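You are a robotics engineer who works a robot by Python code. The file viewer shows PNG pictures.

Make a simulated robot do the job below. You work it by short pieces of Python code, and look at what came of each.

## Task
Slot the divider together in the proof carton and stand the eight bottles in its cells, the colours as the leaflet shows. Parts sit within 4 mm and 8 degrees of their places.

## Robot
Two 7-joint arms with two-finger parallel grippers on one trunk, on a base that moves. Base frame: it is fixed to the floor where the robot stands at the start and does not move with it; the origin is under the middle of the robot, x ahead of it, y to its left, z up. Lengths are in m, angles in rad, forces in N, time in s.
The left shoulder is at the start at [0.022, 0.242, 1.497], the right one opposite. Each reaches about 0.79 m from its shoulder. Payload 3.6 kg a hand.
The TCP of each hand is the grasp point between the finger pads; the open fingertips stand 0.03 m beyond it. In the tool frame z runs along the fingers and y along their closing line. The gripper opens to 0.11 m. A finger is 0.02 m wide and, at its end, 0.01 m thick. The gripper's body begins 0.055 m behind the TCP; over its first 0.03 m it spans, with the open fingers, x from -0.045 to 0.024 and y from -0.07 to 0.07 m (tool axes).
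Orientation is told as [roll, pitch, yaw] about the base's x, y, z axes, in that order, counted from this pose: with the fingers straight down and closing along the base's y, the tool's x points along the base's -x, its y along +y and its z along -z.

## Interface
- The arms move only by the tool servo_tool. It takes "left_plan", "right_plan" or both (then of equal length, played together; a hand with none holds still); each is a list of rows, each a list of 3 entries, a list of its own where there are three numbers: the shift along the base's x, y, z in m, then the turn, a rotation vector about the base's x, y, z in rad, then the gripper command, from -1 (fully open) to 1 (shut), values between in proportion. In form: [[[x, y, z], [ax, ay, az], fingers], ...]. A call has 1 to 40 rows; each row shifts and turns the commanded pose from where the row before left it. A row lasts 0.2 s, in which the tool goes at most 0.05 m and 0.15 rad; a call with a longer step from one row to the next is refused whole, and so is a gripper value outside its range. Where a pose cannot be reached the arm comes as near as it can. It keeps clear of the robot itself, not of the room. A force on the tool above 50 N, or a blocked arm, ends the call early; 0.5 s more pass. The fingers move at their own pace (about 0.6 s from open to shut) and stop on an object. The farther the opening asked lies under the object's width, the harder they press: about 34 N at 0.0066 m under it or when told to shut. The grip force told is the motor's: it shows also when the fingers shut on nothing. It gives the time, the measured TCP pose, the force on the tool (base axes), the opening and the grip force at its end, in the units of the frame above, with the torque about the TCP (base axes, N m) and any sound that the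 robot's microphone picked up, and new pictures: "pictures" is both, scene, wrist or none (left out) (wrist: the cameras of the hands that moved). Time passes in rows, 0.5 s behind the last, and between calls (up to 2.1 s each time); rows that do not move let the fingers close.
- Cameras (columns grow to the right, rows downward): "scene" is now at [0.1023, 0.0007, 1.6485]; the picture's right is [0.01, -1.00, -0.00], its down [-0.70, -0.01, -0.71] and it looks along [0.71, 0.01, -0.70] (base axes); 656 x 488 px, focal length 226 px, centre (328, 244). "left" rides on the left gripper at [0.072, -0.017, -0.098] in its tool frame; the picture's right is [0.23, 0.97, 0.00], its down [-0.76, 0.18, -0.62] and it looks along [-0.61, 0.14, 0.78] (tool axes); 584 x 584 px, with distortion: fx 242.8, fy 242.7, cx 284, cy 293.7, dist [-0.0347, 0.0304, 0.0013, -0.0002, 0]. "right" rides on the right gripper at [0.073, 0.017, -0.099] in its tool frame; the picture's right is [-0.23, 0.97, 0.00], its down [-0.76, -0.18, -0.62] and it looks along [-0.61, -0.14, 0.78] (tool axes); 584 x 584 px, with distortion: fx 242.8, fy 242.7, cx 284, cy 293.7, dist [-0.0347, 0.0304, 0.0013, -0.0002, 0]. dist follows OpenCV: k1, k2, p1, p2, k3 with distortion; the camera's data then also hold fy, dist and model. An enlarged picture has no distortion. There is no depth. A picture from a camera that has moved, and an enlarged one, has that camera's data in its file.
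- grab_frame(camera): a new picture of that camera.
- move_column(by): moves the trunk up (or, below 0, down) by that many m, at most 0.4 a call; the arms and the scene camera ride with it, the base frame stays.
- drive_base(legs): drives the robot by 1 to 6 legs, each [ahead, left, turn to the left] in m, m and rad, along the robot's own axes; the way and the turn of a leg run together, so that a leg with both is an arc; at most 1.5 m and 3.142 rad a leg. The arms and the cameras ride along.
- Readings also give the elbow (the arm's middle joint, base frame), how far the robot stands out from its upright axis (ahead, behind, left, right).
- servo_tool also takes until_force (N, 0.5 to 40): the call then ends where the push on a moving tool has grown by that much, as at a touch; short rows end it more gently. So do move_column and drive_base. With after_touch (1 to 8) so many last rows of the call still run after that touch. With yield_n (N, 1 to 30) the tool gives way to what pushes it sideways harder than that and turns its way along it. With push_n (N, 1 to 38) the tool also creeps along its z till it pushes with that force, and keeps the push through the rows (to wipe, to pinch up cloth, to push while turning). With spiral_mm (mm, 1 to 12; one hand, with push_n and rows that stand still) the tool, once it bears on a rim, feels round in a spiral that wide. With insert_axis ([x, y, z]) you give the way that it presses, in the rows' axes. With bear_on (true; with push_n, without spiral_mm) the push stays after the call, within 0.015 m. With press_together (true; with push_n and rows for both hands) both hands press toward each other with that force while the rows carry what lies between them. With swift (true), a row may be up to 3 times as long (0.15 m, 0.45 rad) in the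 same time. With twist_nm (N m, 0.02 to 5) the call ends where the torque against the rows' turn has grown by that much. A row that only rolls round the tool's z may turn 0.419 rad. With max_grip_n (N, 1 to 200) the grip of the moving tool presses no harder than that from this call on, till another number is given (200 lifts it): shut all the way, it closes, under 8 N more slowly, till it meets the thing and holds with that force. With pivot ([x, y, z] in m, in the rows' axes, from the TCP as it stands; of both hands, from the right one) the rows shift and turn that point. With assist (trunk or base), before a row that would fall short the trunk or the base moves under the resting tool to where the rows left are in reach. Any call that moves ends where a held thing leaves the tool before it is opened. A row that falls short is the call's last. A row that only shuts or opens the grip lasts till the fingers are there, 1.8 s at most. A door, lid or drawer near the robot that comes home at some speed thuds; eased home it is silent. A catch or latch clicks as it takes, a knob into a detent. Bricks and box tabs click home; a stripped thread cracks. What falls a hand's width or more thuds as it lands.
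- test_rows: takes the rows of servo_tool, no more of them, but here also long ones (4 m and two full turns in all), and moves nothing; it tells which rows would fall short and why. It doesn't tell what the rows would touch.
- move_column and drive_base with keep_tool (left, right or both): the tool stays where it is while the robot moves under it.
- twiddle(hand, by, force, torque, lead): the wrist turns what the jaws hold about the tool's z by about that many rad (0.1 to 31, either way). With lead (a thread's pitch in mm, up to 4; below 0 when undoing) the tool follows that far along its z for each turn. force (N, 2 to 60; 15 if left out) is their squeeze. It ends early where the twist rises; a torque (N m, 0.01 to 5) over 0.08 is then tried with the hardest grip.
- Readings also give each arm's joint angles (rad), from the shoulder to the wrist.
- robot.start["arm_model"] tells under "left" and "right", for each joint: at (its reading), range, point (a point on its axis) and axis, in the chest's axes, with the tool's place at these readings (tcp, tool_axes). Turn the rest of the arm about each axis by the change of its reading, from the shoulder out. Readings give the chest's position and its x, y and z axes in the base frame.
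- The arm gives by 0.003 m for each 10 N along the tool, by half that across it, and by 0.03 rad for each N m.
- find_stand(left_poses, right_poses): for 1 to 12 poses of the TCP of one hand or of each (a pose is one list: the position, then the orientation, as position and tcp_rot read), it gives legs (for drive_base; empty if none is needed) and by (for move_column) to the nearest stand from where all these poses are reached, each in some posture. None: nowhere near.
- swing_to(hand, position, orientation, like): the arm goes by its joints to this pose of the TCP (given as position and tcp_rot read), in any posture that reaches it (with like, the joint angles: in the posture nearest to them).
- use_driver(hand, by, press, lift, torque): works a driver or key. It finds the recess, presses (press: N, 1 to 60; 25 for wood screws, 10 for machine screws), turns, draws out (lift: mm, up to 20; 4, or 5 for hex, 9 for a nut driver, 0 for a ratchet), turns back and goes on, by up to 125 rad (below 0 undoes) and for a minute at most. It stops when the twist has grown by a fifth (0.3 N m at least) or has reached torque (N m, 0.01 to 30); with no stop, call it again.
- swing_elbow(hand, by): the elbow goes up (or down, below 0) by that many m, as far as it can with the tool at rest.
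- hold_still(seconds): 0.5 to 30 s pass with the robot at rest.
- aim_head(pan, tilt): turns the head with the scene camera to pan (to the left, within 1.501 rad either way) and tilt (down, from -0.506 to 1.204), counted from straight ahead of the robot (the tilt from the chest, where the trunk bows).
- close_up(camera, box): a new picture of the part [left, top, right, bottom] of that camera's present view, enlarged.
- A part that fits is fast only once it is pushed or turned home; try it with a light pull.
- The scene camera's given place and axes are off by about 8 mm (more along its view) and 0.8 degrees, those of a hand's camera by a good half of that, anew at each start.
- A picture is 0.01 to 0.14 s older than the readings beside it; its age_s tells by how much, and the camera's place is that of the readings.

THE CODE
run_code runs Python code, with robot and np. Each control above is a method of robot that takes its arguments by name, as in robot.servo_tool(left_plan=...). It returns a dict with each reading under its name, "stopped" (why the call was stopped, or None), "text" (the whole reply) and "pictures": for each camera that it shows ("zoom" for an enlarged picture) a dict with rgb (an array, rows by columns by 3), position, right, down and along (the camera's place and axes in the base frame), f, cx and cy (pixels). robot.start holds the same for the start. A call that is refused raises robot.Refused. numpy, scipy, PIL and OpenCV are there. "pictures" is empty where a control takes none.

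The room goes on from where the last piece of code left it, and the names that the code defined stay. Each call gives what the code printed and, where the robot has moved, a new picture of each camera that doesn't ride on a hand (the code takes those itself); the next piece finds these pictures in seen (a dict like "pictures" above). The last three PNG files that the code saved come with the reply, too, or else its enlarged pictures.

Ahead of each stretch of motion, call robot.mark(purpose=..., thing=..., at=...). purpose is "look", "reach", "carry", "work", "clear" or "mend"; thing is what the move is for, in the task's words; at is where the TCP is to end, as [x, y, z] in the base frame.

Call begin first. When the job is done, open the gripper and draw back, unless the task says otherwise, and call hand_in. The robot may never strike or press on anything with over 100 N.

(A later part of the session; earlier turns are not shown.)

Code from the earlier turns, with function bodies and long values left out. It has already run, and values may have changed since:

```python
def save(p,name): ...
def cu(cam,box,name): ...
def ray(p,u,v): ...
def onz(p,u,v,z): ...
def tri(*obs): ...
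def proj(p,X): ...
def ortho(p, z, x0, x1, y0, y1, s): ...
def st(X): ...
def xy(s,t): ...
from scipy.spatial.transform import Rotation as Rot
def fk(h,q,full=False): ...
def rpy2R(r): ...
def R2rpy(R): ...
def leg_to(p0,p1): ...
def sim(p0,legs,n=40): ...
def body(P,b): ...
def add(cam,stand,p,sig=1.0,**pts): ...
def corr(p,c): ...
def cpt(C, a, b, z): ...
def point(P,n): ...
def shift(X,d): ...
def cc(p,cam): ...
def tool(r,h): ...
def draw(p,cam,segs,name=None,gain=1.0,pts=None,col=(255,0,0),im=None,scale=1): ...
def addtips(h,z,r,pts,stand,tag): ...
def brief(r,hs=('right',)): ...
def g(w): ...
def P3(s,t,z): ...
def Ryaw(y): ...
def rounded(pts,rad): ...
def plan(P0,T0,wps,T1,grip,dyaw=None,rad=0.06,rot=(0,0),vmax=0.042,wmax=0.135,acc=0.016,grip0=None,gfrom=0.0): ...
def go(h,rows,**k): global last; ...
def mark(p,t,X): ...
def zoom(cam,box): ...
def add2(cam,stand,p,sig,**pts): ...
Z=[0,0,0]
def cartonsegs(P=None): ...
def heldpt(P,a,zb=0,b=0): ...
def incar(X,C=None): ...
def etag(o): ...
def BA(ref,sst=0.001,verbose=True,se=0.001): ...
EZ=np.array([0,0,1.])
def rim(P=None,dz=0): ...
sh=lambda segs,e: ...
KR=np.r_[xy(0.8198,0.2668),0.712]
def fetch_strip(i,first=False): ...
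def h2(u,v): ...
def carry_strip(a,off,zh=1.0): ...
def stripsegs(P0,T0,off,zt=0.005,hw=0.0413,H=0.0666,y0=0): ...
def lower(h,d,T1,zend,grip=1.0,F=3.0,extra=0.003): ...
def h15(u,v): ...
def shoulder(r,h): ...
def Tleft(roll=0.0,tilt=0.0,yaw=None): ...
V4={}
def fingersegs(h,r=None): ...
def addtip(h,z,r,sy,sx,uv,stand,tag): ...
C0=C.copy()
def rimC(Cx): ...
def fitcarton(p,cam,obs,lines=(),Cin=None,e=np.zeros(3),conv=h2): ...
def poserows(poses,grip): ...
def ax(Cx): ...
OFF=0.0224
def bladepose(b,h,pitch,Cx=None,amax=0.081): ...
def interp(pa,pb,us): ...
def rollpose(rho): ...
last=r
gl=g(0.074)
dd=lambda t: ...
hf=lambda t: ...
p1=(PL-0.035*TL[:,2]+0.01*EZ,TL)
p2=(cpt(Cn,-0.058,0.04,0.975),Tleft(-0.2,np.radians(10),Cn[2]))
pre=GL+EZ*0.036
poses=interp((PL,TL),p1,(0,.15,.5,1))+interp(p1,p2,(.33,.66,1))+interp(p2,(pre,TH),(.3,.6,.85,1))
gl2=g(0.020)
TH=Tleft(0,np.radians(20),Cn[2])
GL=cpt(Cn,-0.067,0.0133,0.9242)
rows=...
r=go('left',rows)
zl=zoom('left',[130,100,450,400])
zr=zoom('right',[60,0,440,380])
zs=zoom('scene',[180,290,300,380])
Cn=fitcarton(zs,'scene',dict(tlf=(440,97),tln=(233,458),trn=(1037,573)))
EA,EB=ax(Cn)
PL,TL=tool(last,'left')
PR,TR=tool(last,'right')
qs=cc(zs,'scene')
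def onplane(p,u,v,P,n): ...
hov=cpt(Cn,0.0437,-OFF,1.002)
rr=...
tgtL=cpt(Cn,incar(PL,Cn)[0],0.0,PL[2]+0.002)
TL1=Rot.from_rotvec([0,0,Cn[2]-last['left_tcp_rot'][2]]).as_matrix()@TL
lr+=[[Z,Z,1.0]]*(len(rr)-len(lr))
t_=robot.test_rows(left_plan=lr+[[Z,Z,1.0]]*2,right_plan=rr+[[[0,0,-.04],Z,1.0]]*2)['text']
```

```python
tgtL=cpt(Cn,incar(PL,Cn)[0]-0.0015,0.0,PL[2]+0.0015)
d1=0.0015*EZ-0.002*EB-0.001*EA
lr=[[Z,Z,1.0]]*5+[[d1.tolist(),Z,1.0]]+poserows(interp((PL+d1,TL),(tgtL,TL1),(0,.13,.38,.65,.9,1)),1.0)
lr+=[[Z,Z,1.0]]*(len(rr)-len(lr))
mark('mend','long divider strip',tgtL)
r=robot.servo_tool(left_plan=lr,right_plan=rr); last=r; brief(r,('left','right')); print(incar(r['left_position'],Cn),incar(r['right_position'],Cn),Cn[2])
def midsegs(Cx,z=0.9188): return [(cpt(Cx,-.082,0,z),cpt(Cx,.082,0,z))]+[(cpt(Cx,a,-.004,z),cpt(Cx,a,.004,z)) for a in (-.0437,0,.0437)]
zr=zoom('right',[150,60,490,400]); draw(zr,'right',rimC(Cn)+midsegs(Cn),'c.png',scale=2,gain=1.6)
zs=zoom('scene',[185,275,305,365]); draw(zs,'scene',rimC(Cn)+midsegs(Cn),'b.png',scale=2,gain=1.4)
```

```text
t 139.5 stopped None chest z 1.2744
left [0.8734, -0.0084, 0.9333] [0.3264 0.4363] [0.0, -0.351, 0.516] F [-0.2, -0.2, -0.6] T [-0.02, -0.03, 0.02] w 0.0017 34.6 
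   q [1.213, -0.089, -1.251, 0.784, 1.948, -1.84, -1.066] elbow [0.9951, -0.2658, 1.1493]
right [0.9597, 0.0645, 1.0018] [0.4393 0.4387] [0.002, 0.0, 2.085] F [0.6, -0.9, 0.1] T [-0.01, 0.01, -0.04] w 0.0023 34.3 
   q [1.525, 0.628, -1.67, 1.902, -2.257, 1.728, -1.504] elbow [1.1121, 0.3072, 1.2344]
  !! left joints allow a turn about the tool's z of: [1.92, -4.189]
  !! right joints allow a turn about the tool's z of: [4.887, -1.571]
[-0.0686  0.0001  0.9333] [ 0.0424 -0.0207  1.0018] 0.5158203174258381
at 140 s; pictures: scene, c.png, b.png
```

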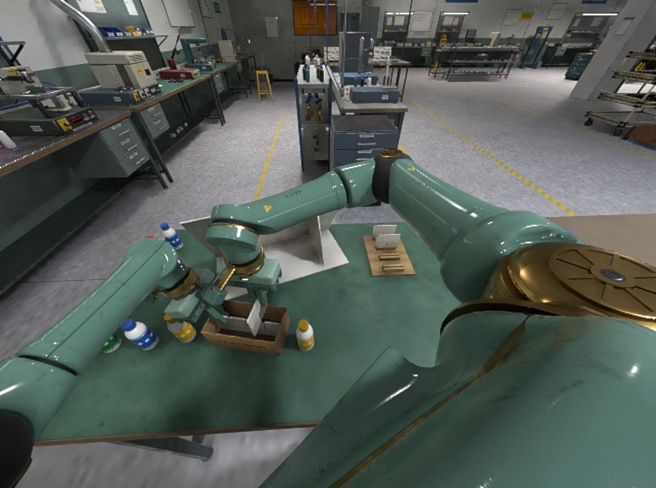

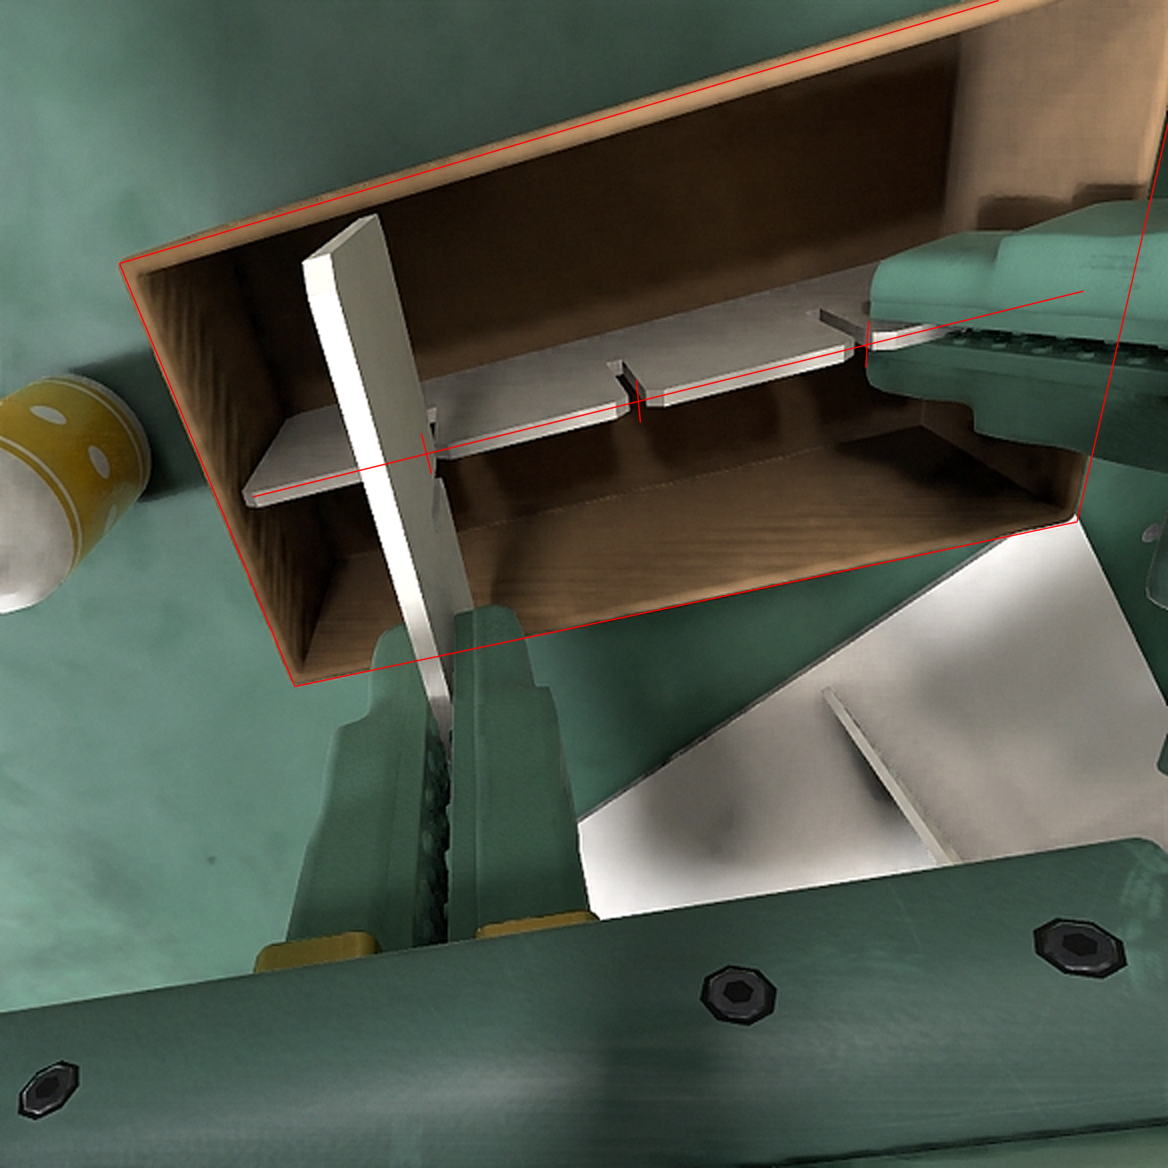

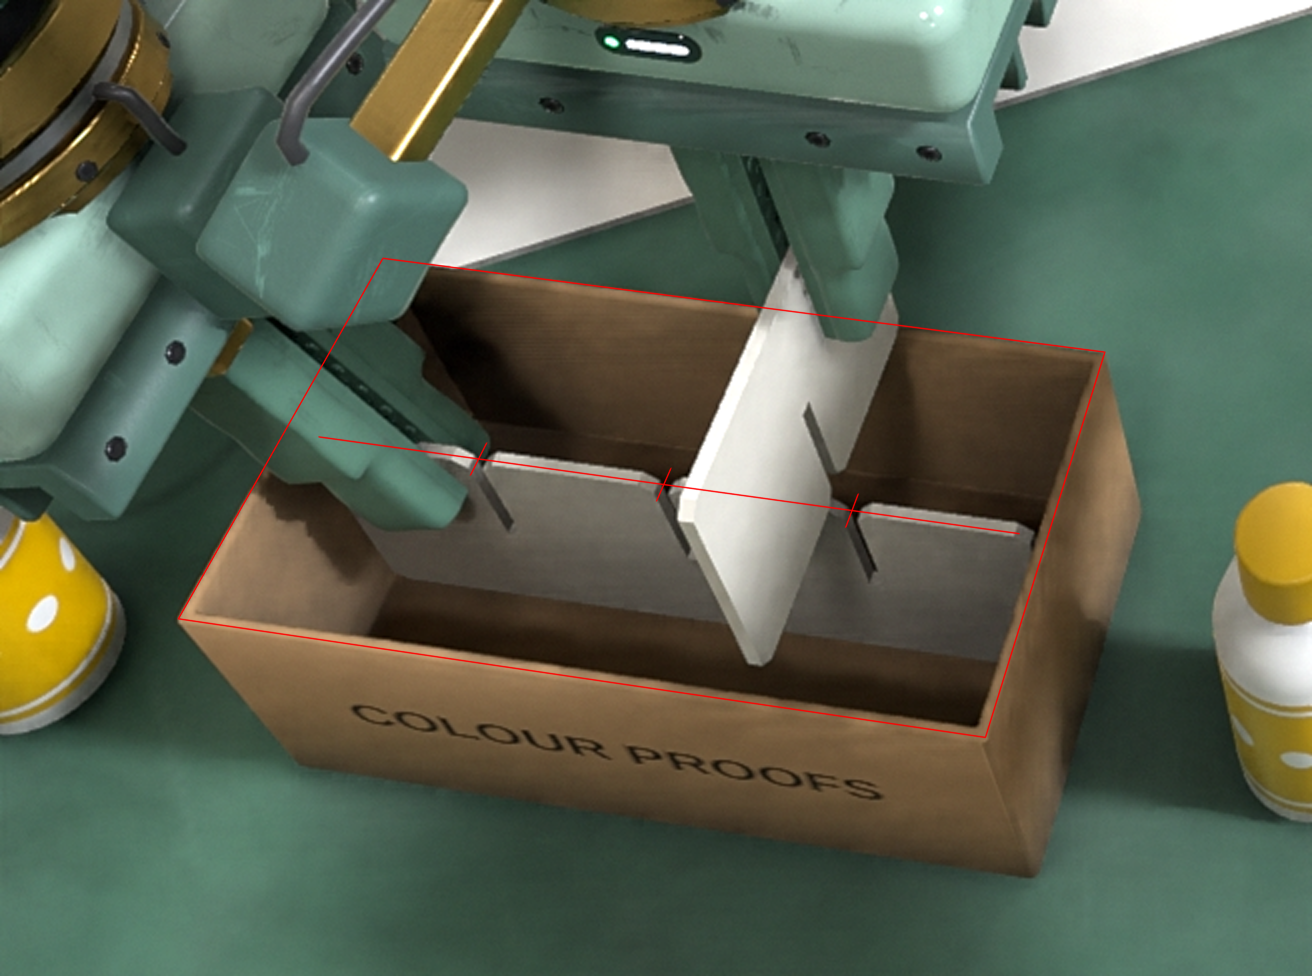

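```python
qr,qs=cc(zr,'right'),cc(zs,'scene')
for n,a_,b_ in [('top end',(321,293),(693,493)),('bottom',(367,217),(755,663)),('long hi',(256,499),(1016,526)),('k0hi',(840,351),(498,458)),('k1lo',(664,398),(645,476))]:
    X,e=tri((qr,*h2(*a_)),(qs,*h2(*b_))); print(n,incar(X,Cn),e)
r=go('left',[[[0,0,-.0007],(-0.003*EB).tolist(),1.0]]*2+[[[0,0,-.0006],Z,1.0]]*5,until_force=2.0); print(incar(r['left_position'],Cn))
mark('carry','cross divider strip',cpt(Cn,0.0437,-OFF,0.921))
d=0.0008*EA-0.0012*EB
rows=[[(d/2-0.003*EZ).tolist(),Z,1.0]]*2+[[[0,0,-.004],Z,1.0]]*9
r=go('right',rows,until_force=3.0); print(incar(r['right_position'],Cn))
zr=zoom('right',[150,60,490,400]); draw(zr,'right',rimC(Cn),'c.png',scale=2,gain=1.6)
zs=zoom('scene',[225,295,295,355]); draw(zs,'scene',rimC(Cn),'b.png',scale=2,gain=1.6)
```

```text
top end [0.0422 0.0383 0.997 ] [0.0003, 0.0003]
bottom [0.0418 0.0419 0.9343] [0.0004, 0.0004]
long hi [ 0.0812 -0.0006  0.9202] [0.0003, 0.0003]
k0hi [-0.0376  0.0008  0.922 ] [0.0, 0.0]
k1lo [-0.0049 -0.0009  0.919 ] [0.0003, 0.0003]
t 140.9 stopped stopped in row 5 (left hand): the force on the tool changed by as much as was asked; the commanded pose now lies on the row's line, as far along as the tool got chest z 1.2744
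left [0.8756, -0.0086, 0.9316] [0.3279 0.4379] [0.0, -0.342, 0.516] F [-0.7, 0.0, 0.1] T [0.04, 0.0, -0.02] w 0.0017 34.1 
   q [1.21, -0.087, -1.257, 0.792, 1.939, -1.836, -1.061] elbow [0.9955, -0.2667, 1.1508]
  !! left joints allow a turn about the tool's z of: [1.92, -4.189]
  !! stopped in row 5 (left hand): the force on the tool changed by as much as was asked; the commanded pose now lies on the row's line, as far along as the tool got
[-0.0668  0.0014  0.9316]
t 143.5 stopped None chest z 1.2744
right [0.959, 0.0652, 0.9593] [0.4392 0.4378] [0.0, 0.001, 2.08] F [0.6, -0.8, -0.3] T [-0.02, 0.0, 0.03] w 0.0023 33.8 
   q [1.445, 0.616, -1.703, 1.857, -2.304, 1.649, -1.482] elbow [1.1121, 0.3004, 1.2135]
  !! right joints allow a turn about the tool's z of: [4.887, -1.745]
[ 0.0421 -0.0217  0.9593]
at 144 s; pictures: scene, c.png, b.png
```

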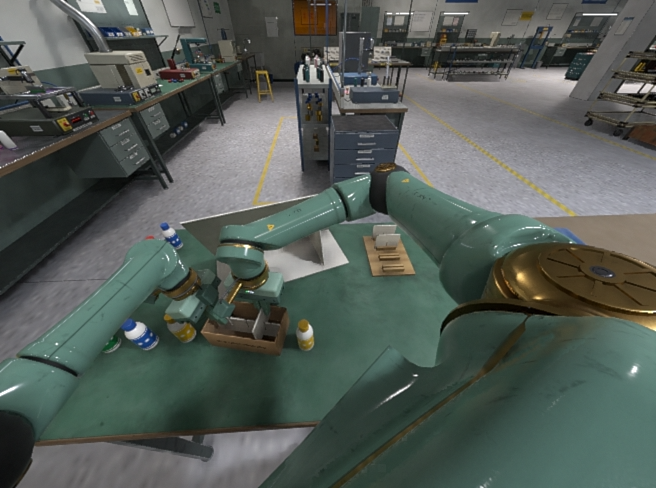

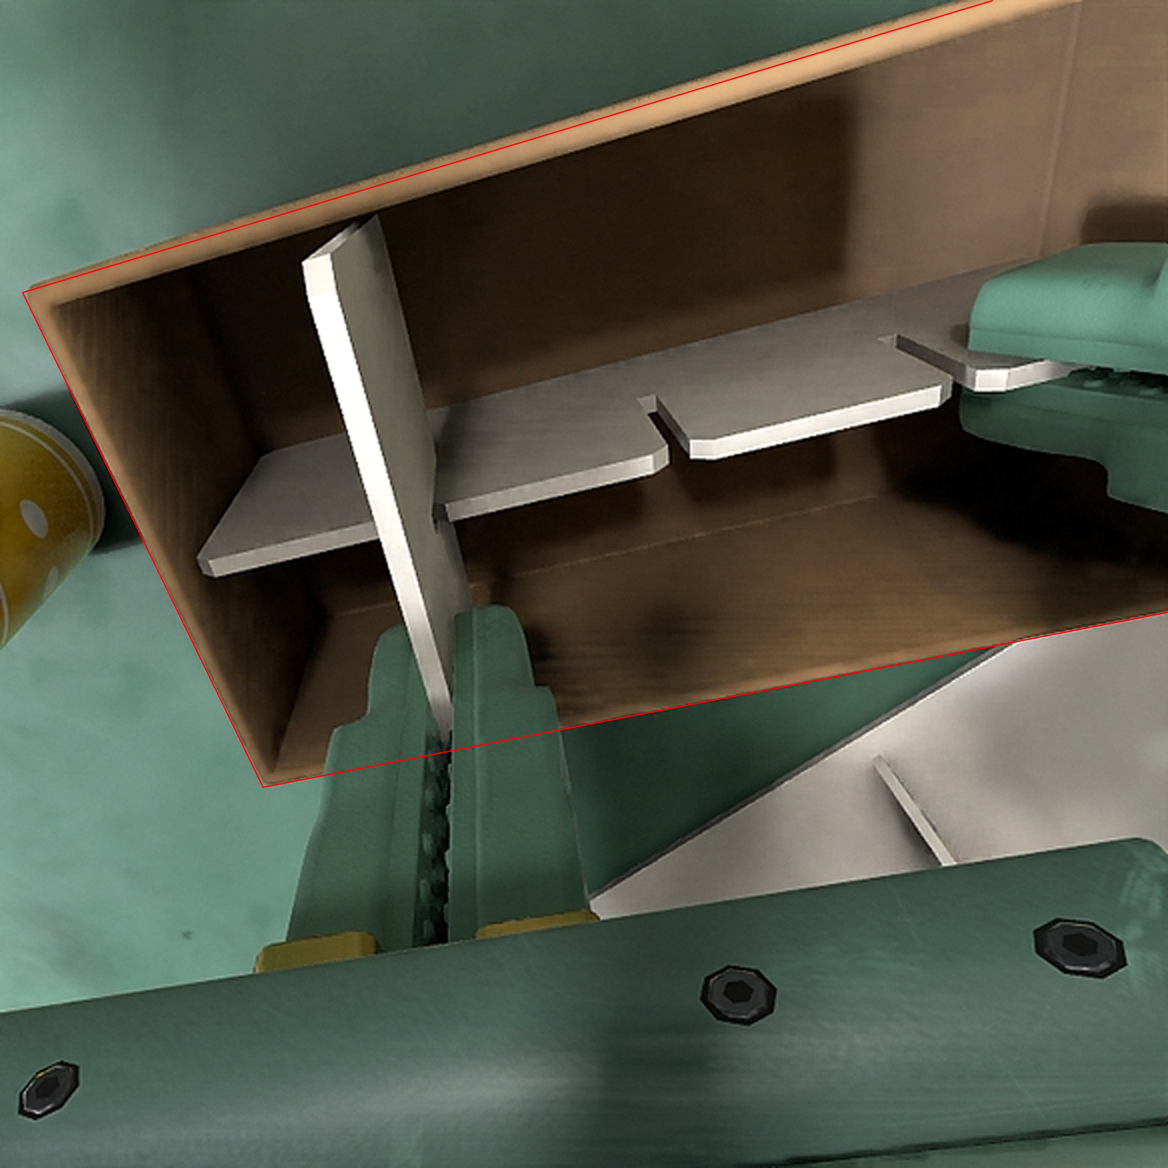

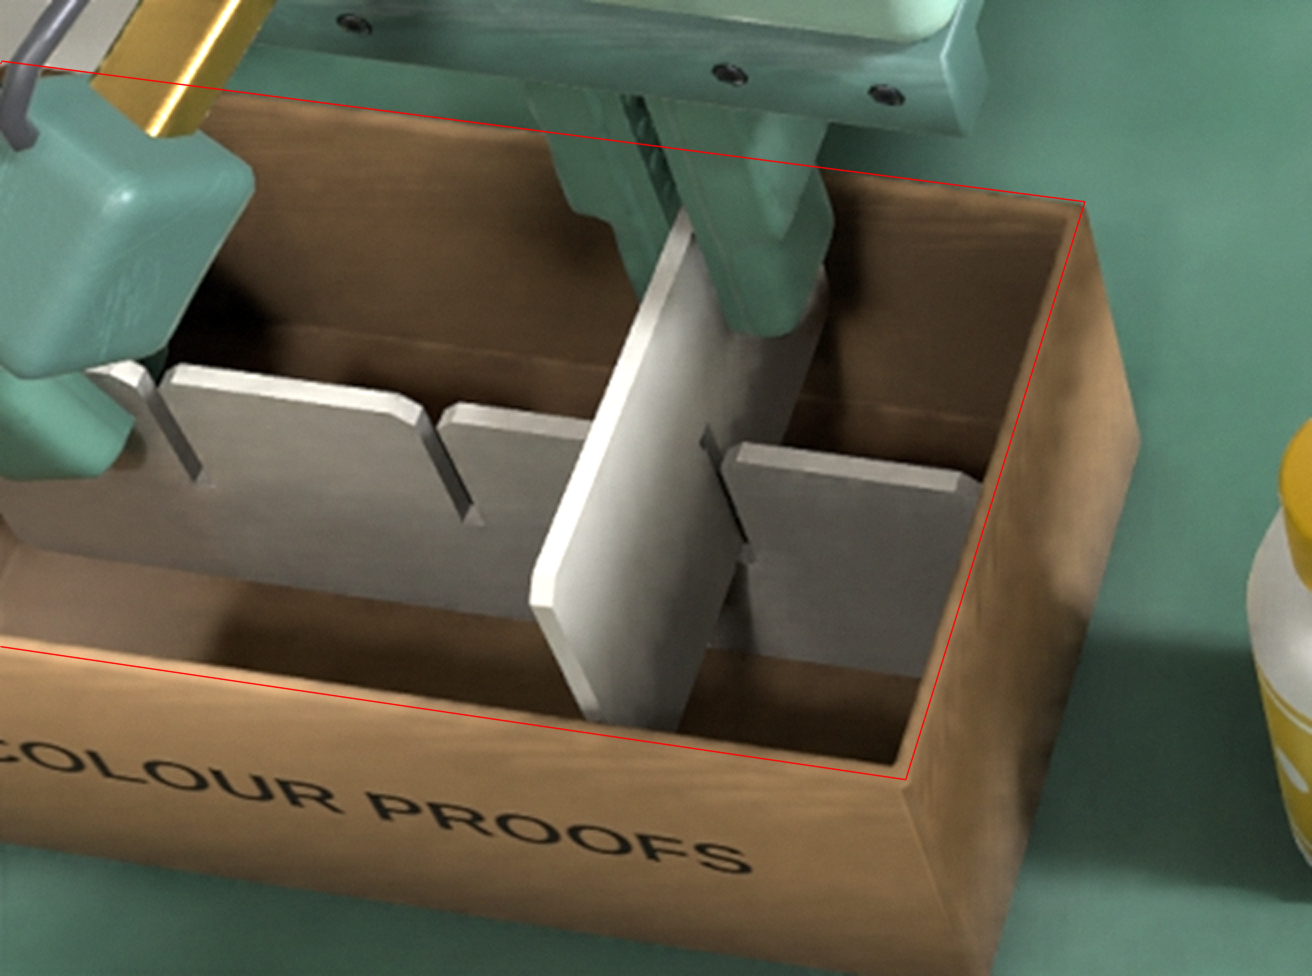

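```python
qr,qs=cc(zr,'right'),cc(zs,'scene'); M={}
for n,a_,b_ in [('top end',(321,293),(545,571)),('long hi',(213,568),(960,480)),('k1lo',(708,449),(404,402)),('k1hi',(653,465),(456,411)),('k0hi',(938,396),(182,373))]:
    X,e=tri((qr,*h2(*a_)),(qs,*h2(*b_))); M[n]=incar(X,Cn); print(n,M[n],e)
zt_=M['long hi'][2]
print('k2lo R',incar(onz(qr,*h2(452,511),zt_),Cn),'k2hi S',incar(onz(qs,*h2(742,452),zt_),Cn))
slot_a=(M['long hi'][0]-0.0383+(M['k1lo'][0]+M['k1hi'][0])/2+0.0437)/2
da=slot_a-M['top end'][0]; db=(M['long hi'][1]+M['k1hi'][1])/2-(M['top end'][1]-0.0383); print(da,db)
```

```text
top end [0.0423 0.0379 0.9542] [0.0, 0.0]
long hi [ 0.0818 -0.0007  0.9153] [0.0, 0.0]
k1lo [-0.0051 -0.0012  0.9139] [0.0004, 0.0004]
k1hi [ 0.0039 -0.0009  0.915 ] [0.0001, 0.0001]
k0hi [-0.0409 -0.0016  0.9131] [0.0004, 0.0004]
k2lo R [ 0.0379 -0.0006  0.9153] k2hi S [ 0.0485 -0.0004  0.9153]
0.0009632928984718916 -0.00040368642889253954
at 144 s; pictures: none, as the robot has not moved
```

```python
d=0.0008*EA-0.0003*EB
rows=[[(d-0.002*EZ).tolist(),Z,1.0]]+[[[0,0,-.002],Z,1.0]]*4+[[[0,0,-.004],Z,1.0]]*3
r=go('right',rows,until_force=6.0); print(incar(r['right_position'],Cn))
if r['stopped'] is None:
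    rest=r['right_position'][2]-0.925
    rr=[[[0,0,-rest/3],Z,1.0]]*3+[[[0,0,-.001],Z,1.0]]*7
    r=robot.servo_tool(left_plan=[[Z,Z,g(0.016)]]*len(rr),right_plan=rr,until_force=5.0); last=r; brief(r,('left','right')); print(incar(r['right_position'],Cn))
zr=zoom('right',[100,0,520,400]); draw(zr,'right',rimC(Cn),'c.png',scale=1.5,gain=1.6)
zs=zoom('scene',[185,285,305,375]); draw(zs,'scene',rimC(Cn),'b.png',scale=2,gain=1.6)
```

```text
t 145.5 stopped None chest z 1.2744
right [0.9608, 0.0674, 0.9382] [0.4421 0.4373] [0.002, 0.001, 2.08] F [0.1, 0.5, 0.0] T [-0.03, -0.01, 0.0] w 0.0023 34.0 
   q [1.401, 0.609, -1.719, 1.829, -2.328, 1.606, -1.471] elbow [1.1144, 0.3029, 1.2025]
  !! right joints allow a turn about the tool's z of: [4.887, -1.745]
[ 0.0448 -0.0227  0.9382]
t 147.8 stopped stopped in row 9 (right hand): the force on the tool changed by as much as was asked; the commanded pose now lies on the row's line, as far along as the tool got chest z 1.2744
left [0.8755, -0.0091, 0.9316] [0.3275 0.4383] [-0.003, -0.343, 0.515] F [-0.7, -0.6, -0.5] T [0.0, 0.01, 0.02] w 0.0158 0.0 
   q [1.21, -0.087, -1.257, 0.791, 1.939, -1.836, -1.063] elbow [0.9917, -0.2685, 1.1477]
right [0.9603, 0.0676, 0.9228] [0.4418 0.4368] [0.0, 0.001, 2.08] F [0.4, -0.3, 1.3] T [0.04, -0.04, -0.02] w 0.0023 33.8 
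   q [1.374, 0.597, -1.728, 1.799, -2.34, 1.576, -1.47] elbow [1.1173, 0.3006, 1.1896]
  !! left joints allow a turn about the tool's z of: [1.92, -4.189]
  !! right joints allow a turn about the tool's z of: [4.887, -1.745]
  !! stopped in row 9 (right hand): the force on the tool changed by as much as was asked; the commanded pose now lies on the row's line, as far along as the tool got
[ 0.0445 -0.0231  0.9228]
at 148 s; pictures: scene, c.png, b.png
```

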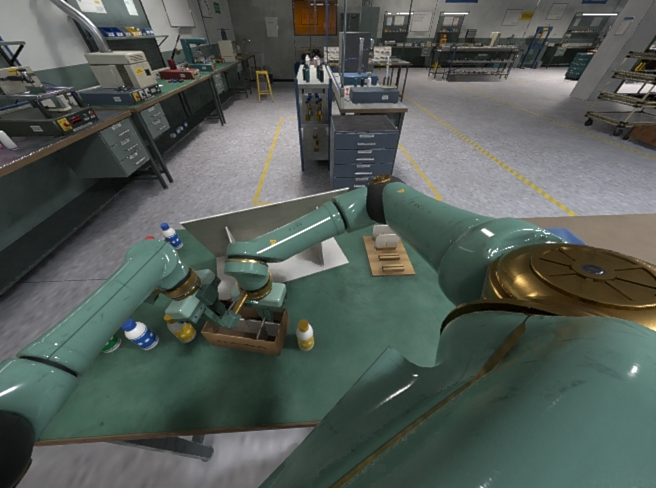

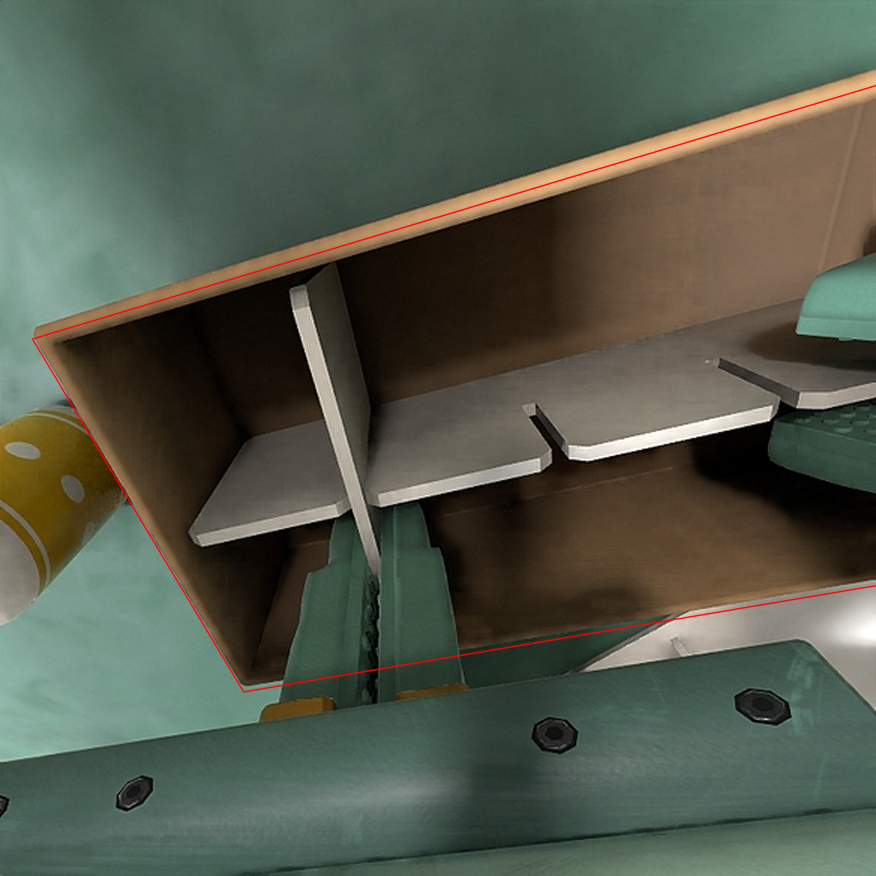

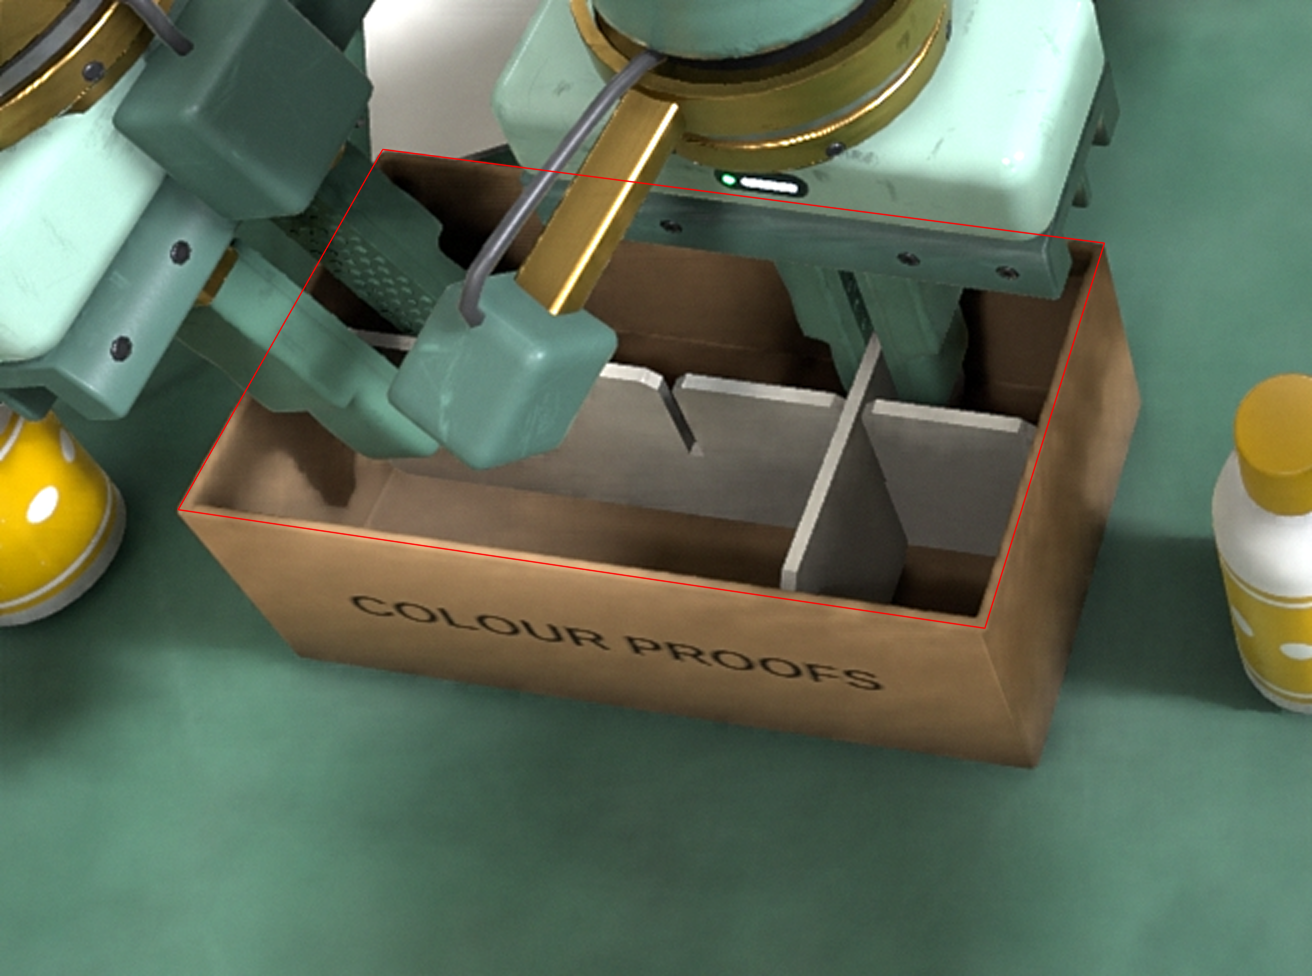

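```python
PL,TL=tool(last,'left'); PR,TR=tool(last,'right')
def moved(P,T,u):
    Rz=Rot.from_rotvec([0,0,(C0[2]-Cn[2])*u]).as_matrix(); c=np.r_[Cn[:2],0]
    return c+u*np.r_[C0[:2]-Cn[:2],0]+Rz@(P-c)+u*0.001*EB,Rz@T
us=(0,.05,.17,.33,.5,.67,.83,.95,1); gw=g(0.057)
lr=[[Z,Z,g(0.04)],[Z,Z,gw]]+poserows([moved(PL,TL,u) for u in us],gw)
rr=[[[0,0,.0004],Z,1.0],[Z,Z,1.0]]+poserows([moved(PR,TR,u) for u in us],1.0)
t_=robot.test_rows(left_plan=lr,right_plan=rr)['text']; print(t_); assert t_.startswith('every')
mark('mend','proof carton',moved(PR,TR,1)[0])
r=robot.servo_tool(left_plan=lr,right_plan=rr); last=r; brief(r,('left','right'))
zr=zoom('right',[100,0,520,400]); draw(zr,'right',rimC(C0),'c.png',scale=1.5,gain=1.6)
zs=zoom('scene',[180,290,300,380]); draw(zs,'scene',rimC(C0)+midsegs(C0,0.917),'b.png',scale=2,gain=1.6)
```

```text
every row is in reach
t 150.7 stopped None chest z 1.2744
left [0.8949, -0.0404, 0.9312] [0.3213 0.4746] [0.001, -0.344, 0.609] F [0.0, 0.5, 0.8] T [-0.02, 0.01, -0.02] w 0.0567 0.0 
   q [1.155, 0.103, -1.278, 1.134, 1.934, -1.81, -0.845] elbow [0.9846, -0.3306, 1.1294]
right [0.9717, 0.0432, 0.9231] [0.4342 0.4627] [0.0, 0.001, 2.177] F [0.0, -0.1, -0.6] T [0.01, -0.03, -0.01] w 0.0023 34.1 
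   q [1.381, 0.555, -1.752, 1.843, -2.36, 1.585, -1.475] elbow [1.1107, 0.2882, 1.189]
  !! left joints allow a turn about the tool's z of: [2.094, -4.363]
  !! right joints allow a turn about the tool's z of: [4.887, -1.745]
at 151 s; pictures: scene, c.png, b.png
```

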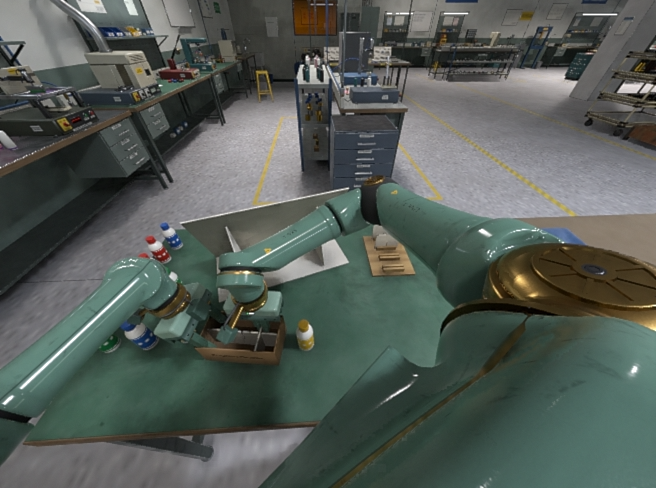

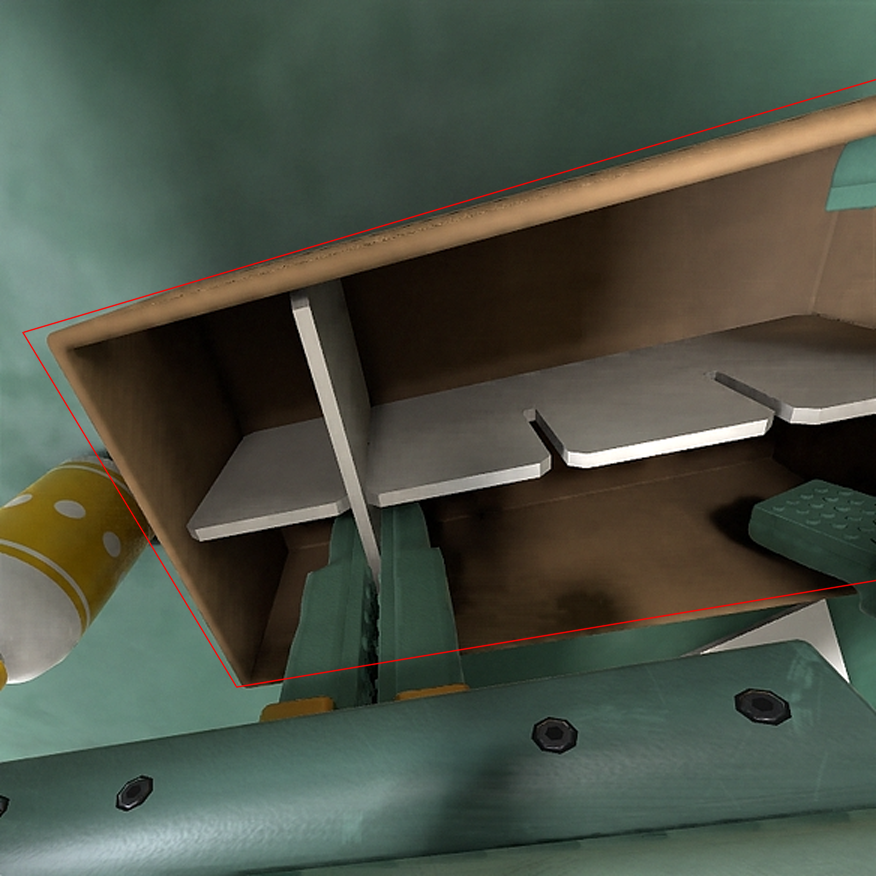

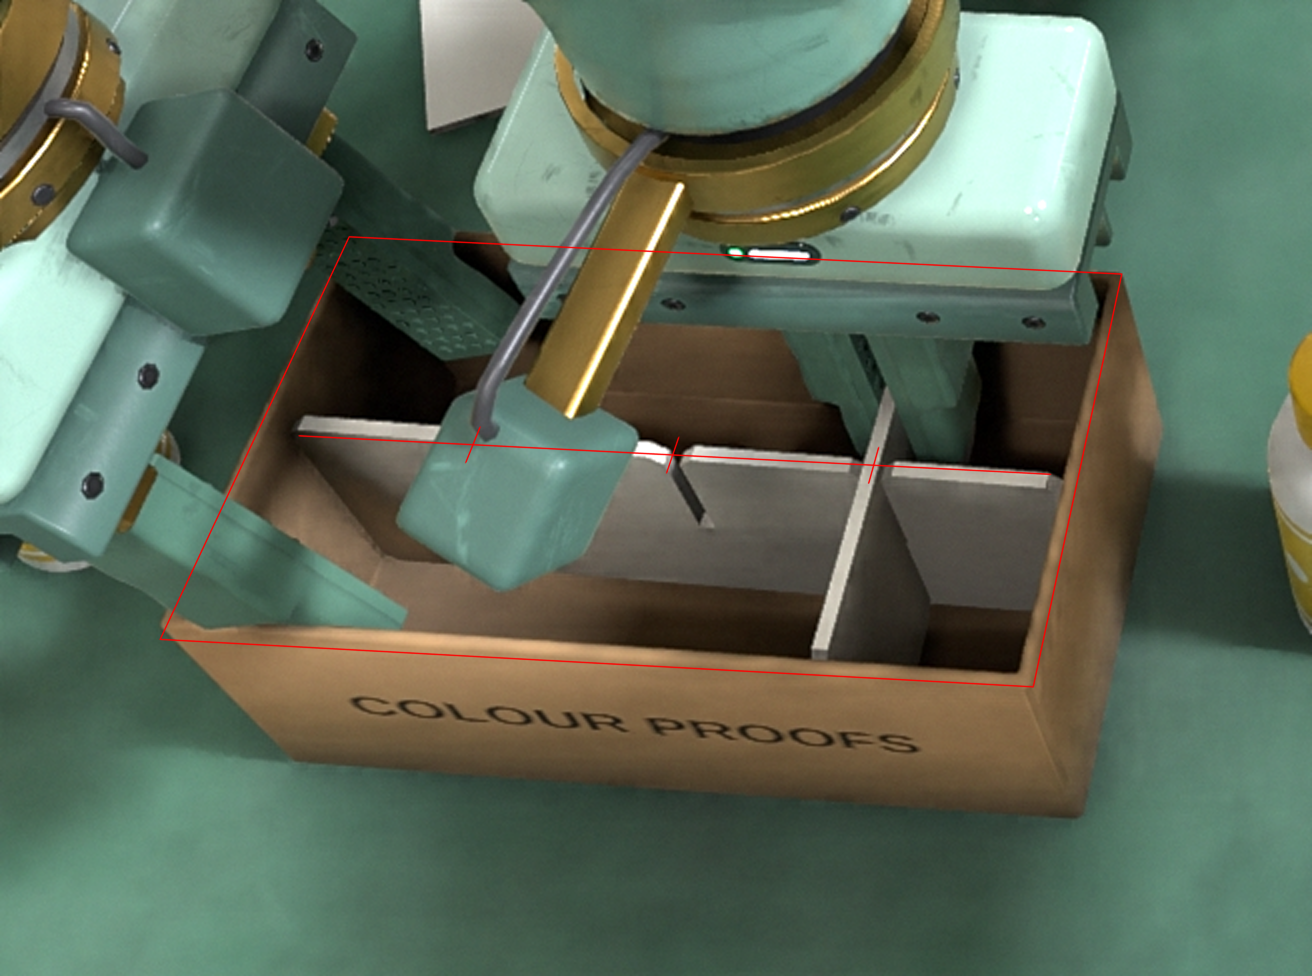

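```python
PL,TL=tool(last,'left'); PR,TR=tool(last,'right')
WL=np.r_[body(last['robot x, y, heading'],[0.41,0.345]),1.056]
lr=[[(-0.002*EB).tolist(),Z,g(0.044)]]+plan(PL-0.002*EB,TL,[PL-0.002*EB-0.01*EA+0.085*EZ,P3(.22,.58,1.05),WL],Ryaw(3.05),g(0.044),dyaw=3.05-0.609,rot=(0.07,0.0),rad=[0.03,0.06])
G=cpt(KR,0.0215,-0.10,0.9265)
rr=[[Z,Z,g(0.016)]]+plan(PR,TR,[PR+[0,0,0.085],P3(.56,.41,1.02),P3(.68,.345,1.02),P3(.80,.29,1.005),G+[0,0,0.072],G],Ryaw(KR[2]),g(0.028),dyaw=KR[2]-2.177,rad=[0.04,0.06,0.06,0.06,0.03],rot=(0.07,0.14),grip0=g(0.016),gfrom=0.06)
def pad(a,b):
    n=max(len(a),len(b)); return a+[[Z,Z,a[-1][2]]]*(n-len(a)),b+[[Z,Z,b[-1][2]]]*(n-len(b))
print(len(lr),len(rr)); lr,rr=pad(lr,rr)
t_=robot.test_rows(left_plan=lr,right_plan=rr)['text']; print(t_); assert t_.startswith('every')
mark('reach','cross divider strip',G)
r=robot.servo_tool(left_plan=lr,right_plan=rr); last=r; brief(r,('left','right')); print(np.array(r['right_position'])-G)
z=cu('right',[110,60,450,400],'a.png')
zs=zoom('scene',[186,298,294,378]); draw(zs,'scene',[],'b.png',scale=2,gain=1.4)
```

```text
24 21
every row is in reach
t 156.0 stopped None chest z 1.2745
left [0.886, -0.4108, 1.056] [0.0697 0.7465] [-0.006, 0.002, 3.046] F [0.9, 0.2, -0.1] T [0.01, -0.01, -0.02] w 0.0438 0.0 
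   q [1.569, 1.218, -1.553, 1.981, 2.108, -1.845, 1.429] elbow [1.0805, -0.6253, 1.2606]
right [1.0837, 0.5346, 0.9261] [0.8432 0.1682] [0.001, 0.002, 0.705] F [0.1, -0.2, 0.1] T [0.0, 0.0, -0.02] w 0.028 0.1 
   q [1.33, 1.372, -1.714, 1.199, -1.826, 1.318, -1.447] elbow [1.3152, 0.4138, 1.2423]
  !! left joints allow a turn about the tool's z of: [4.538, -1.571]
  !! right joints allow a turn about the tool's z of: [4.363, -1.571]
[ 0.0014 -0.0003 -0.0004]
at 156 s; pictures: scene, a.png, b.png
```

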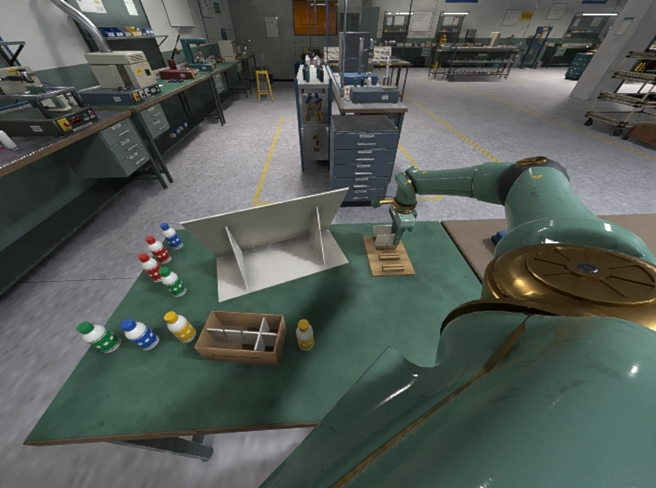

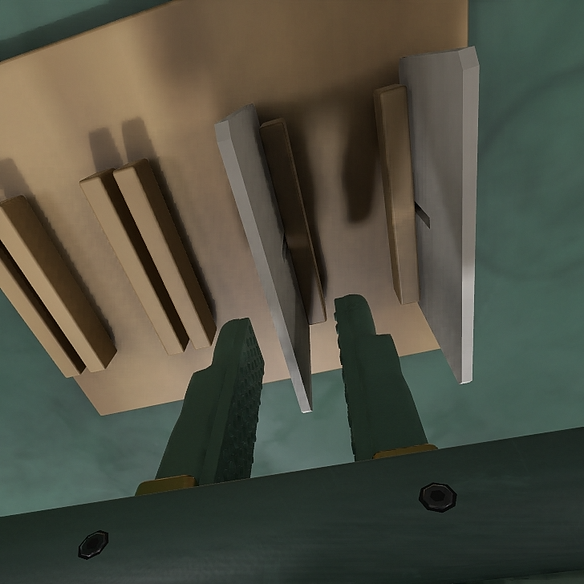

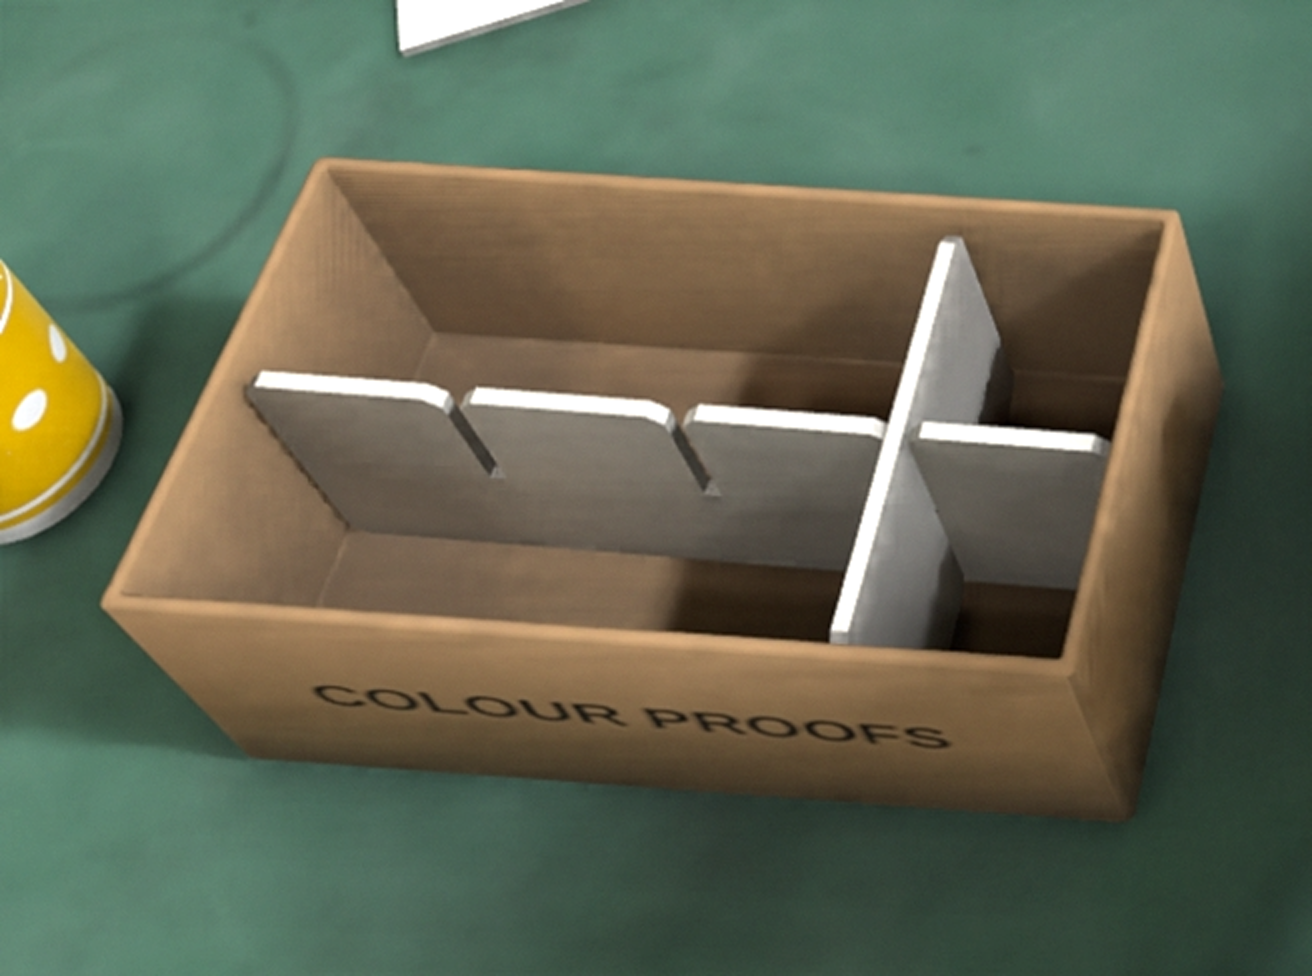

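```python
Cn=fitcarton(zs,'scene',dict(tlf=(318,157),tln=(99,603),trn=(1071,669),trf=(1177,211))); EA,EB=ax(Cn); C=Cn.copy()
q=cc(zs,'scene')
print([incar(onz(q,*h2(*uv),0.9178),Cn)[:2] for uv in [(259,380),(433,391),(477,395),(655,407),(699,412),(924,431),(1096,441),(950,243),(839,633)]])
V4['bot']=zoom('scene',[60,210,260,360])
r=go('right',[[Z,[0,0,0.004],g(0.012)],[Z,Z,1.0]])
assert 0.001<r['right_width']<0.005
off=0.0231
carry_strip(0.0,off,1.002)
def stripview(off,a):
    global zr,zs
    P0,T0=tool(last,'right')
    zr=zoom('right',[110,60,450,400]); draw(zr,'right',rimC(Cn)+midsegs(Cn,.9178),'a.png',scale=2,gain=1.6)
    u,v=proj(seen['scene'],cpt(Cn,a,0,0.94))[0]; zs=zoom('scene',[int(u-40),int(v-30),int(u+40),int(v+30)])
    draw(zs,'scene',stripsegs(P0,T0,off,H=0.066)[:14]+rimC(Cn)+midsegs(Cn,.9178),'b.png',scale=2,gain=1.3)
stripview(off,0)
```

```text
carton [-0.0007 -0.0017] dyaw -0.0142 res 0.86
[array([-0.0812,  0.0007]), array([-0.0468,  0.0007]), array([-0.038 ,  0.0009]), array([-0.003 ,  0.0009]), array([0.0058, 0.0014]), array([0.0498, 0.0022]), array([0.083 , 0.0019]), array([ 0.0443, -0.0363]), array([0.0448, 0.0401])]
t 156.6 stopped None chest z 1.2745
right [1.0833, 0.5347, 0.9257] [0.843  0.1678] [0.002, 0.001, 0.716] F [0.3, 0.2, -0.1] T [-0.01, -0.03, -0.01] w 0.0021 34.4 
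   q [1.328, 1.368, -1.714, 1.196, -1.826, 1.318, -1.457] elbow [1.3166, 0.4118, 1.2377]
  !! right joints allow a turn about the tool's z of: [4.363, -1.571]
19 every row is in reach
t 160.9 stopped None chest z 1.2729
right [0.9352, 0.0202, 1.0018] [0.3916 0.4558] [-0.001, 0.002, 2.158] F [0.6, -0.4, 0.9] T [-0.02, 0.02, 0.02] w 0.0021 33.8 
   q [1.527, 0.468, -1.665, 1.763, -2.243, 1.735, -1.56] elbow [1.0836, 0.2673, 1.2295]
  !! right joints allow a turn about the tool's z of: [4.887, -1.571]
err [ 0.0003 -0.0004 -0.0002] [-0.0004 -0.0243  1.0018]
at 161 s; pictures: scene, a.png, b.png
```

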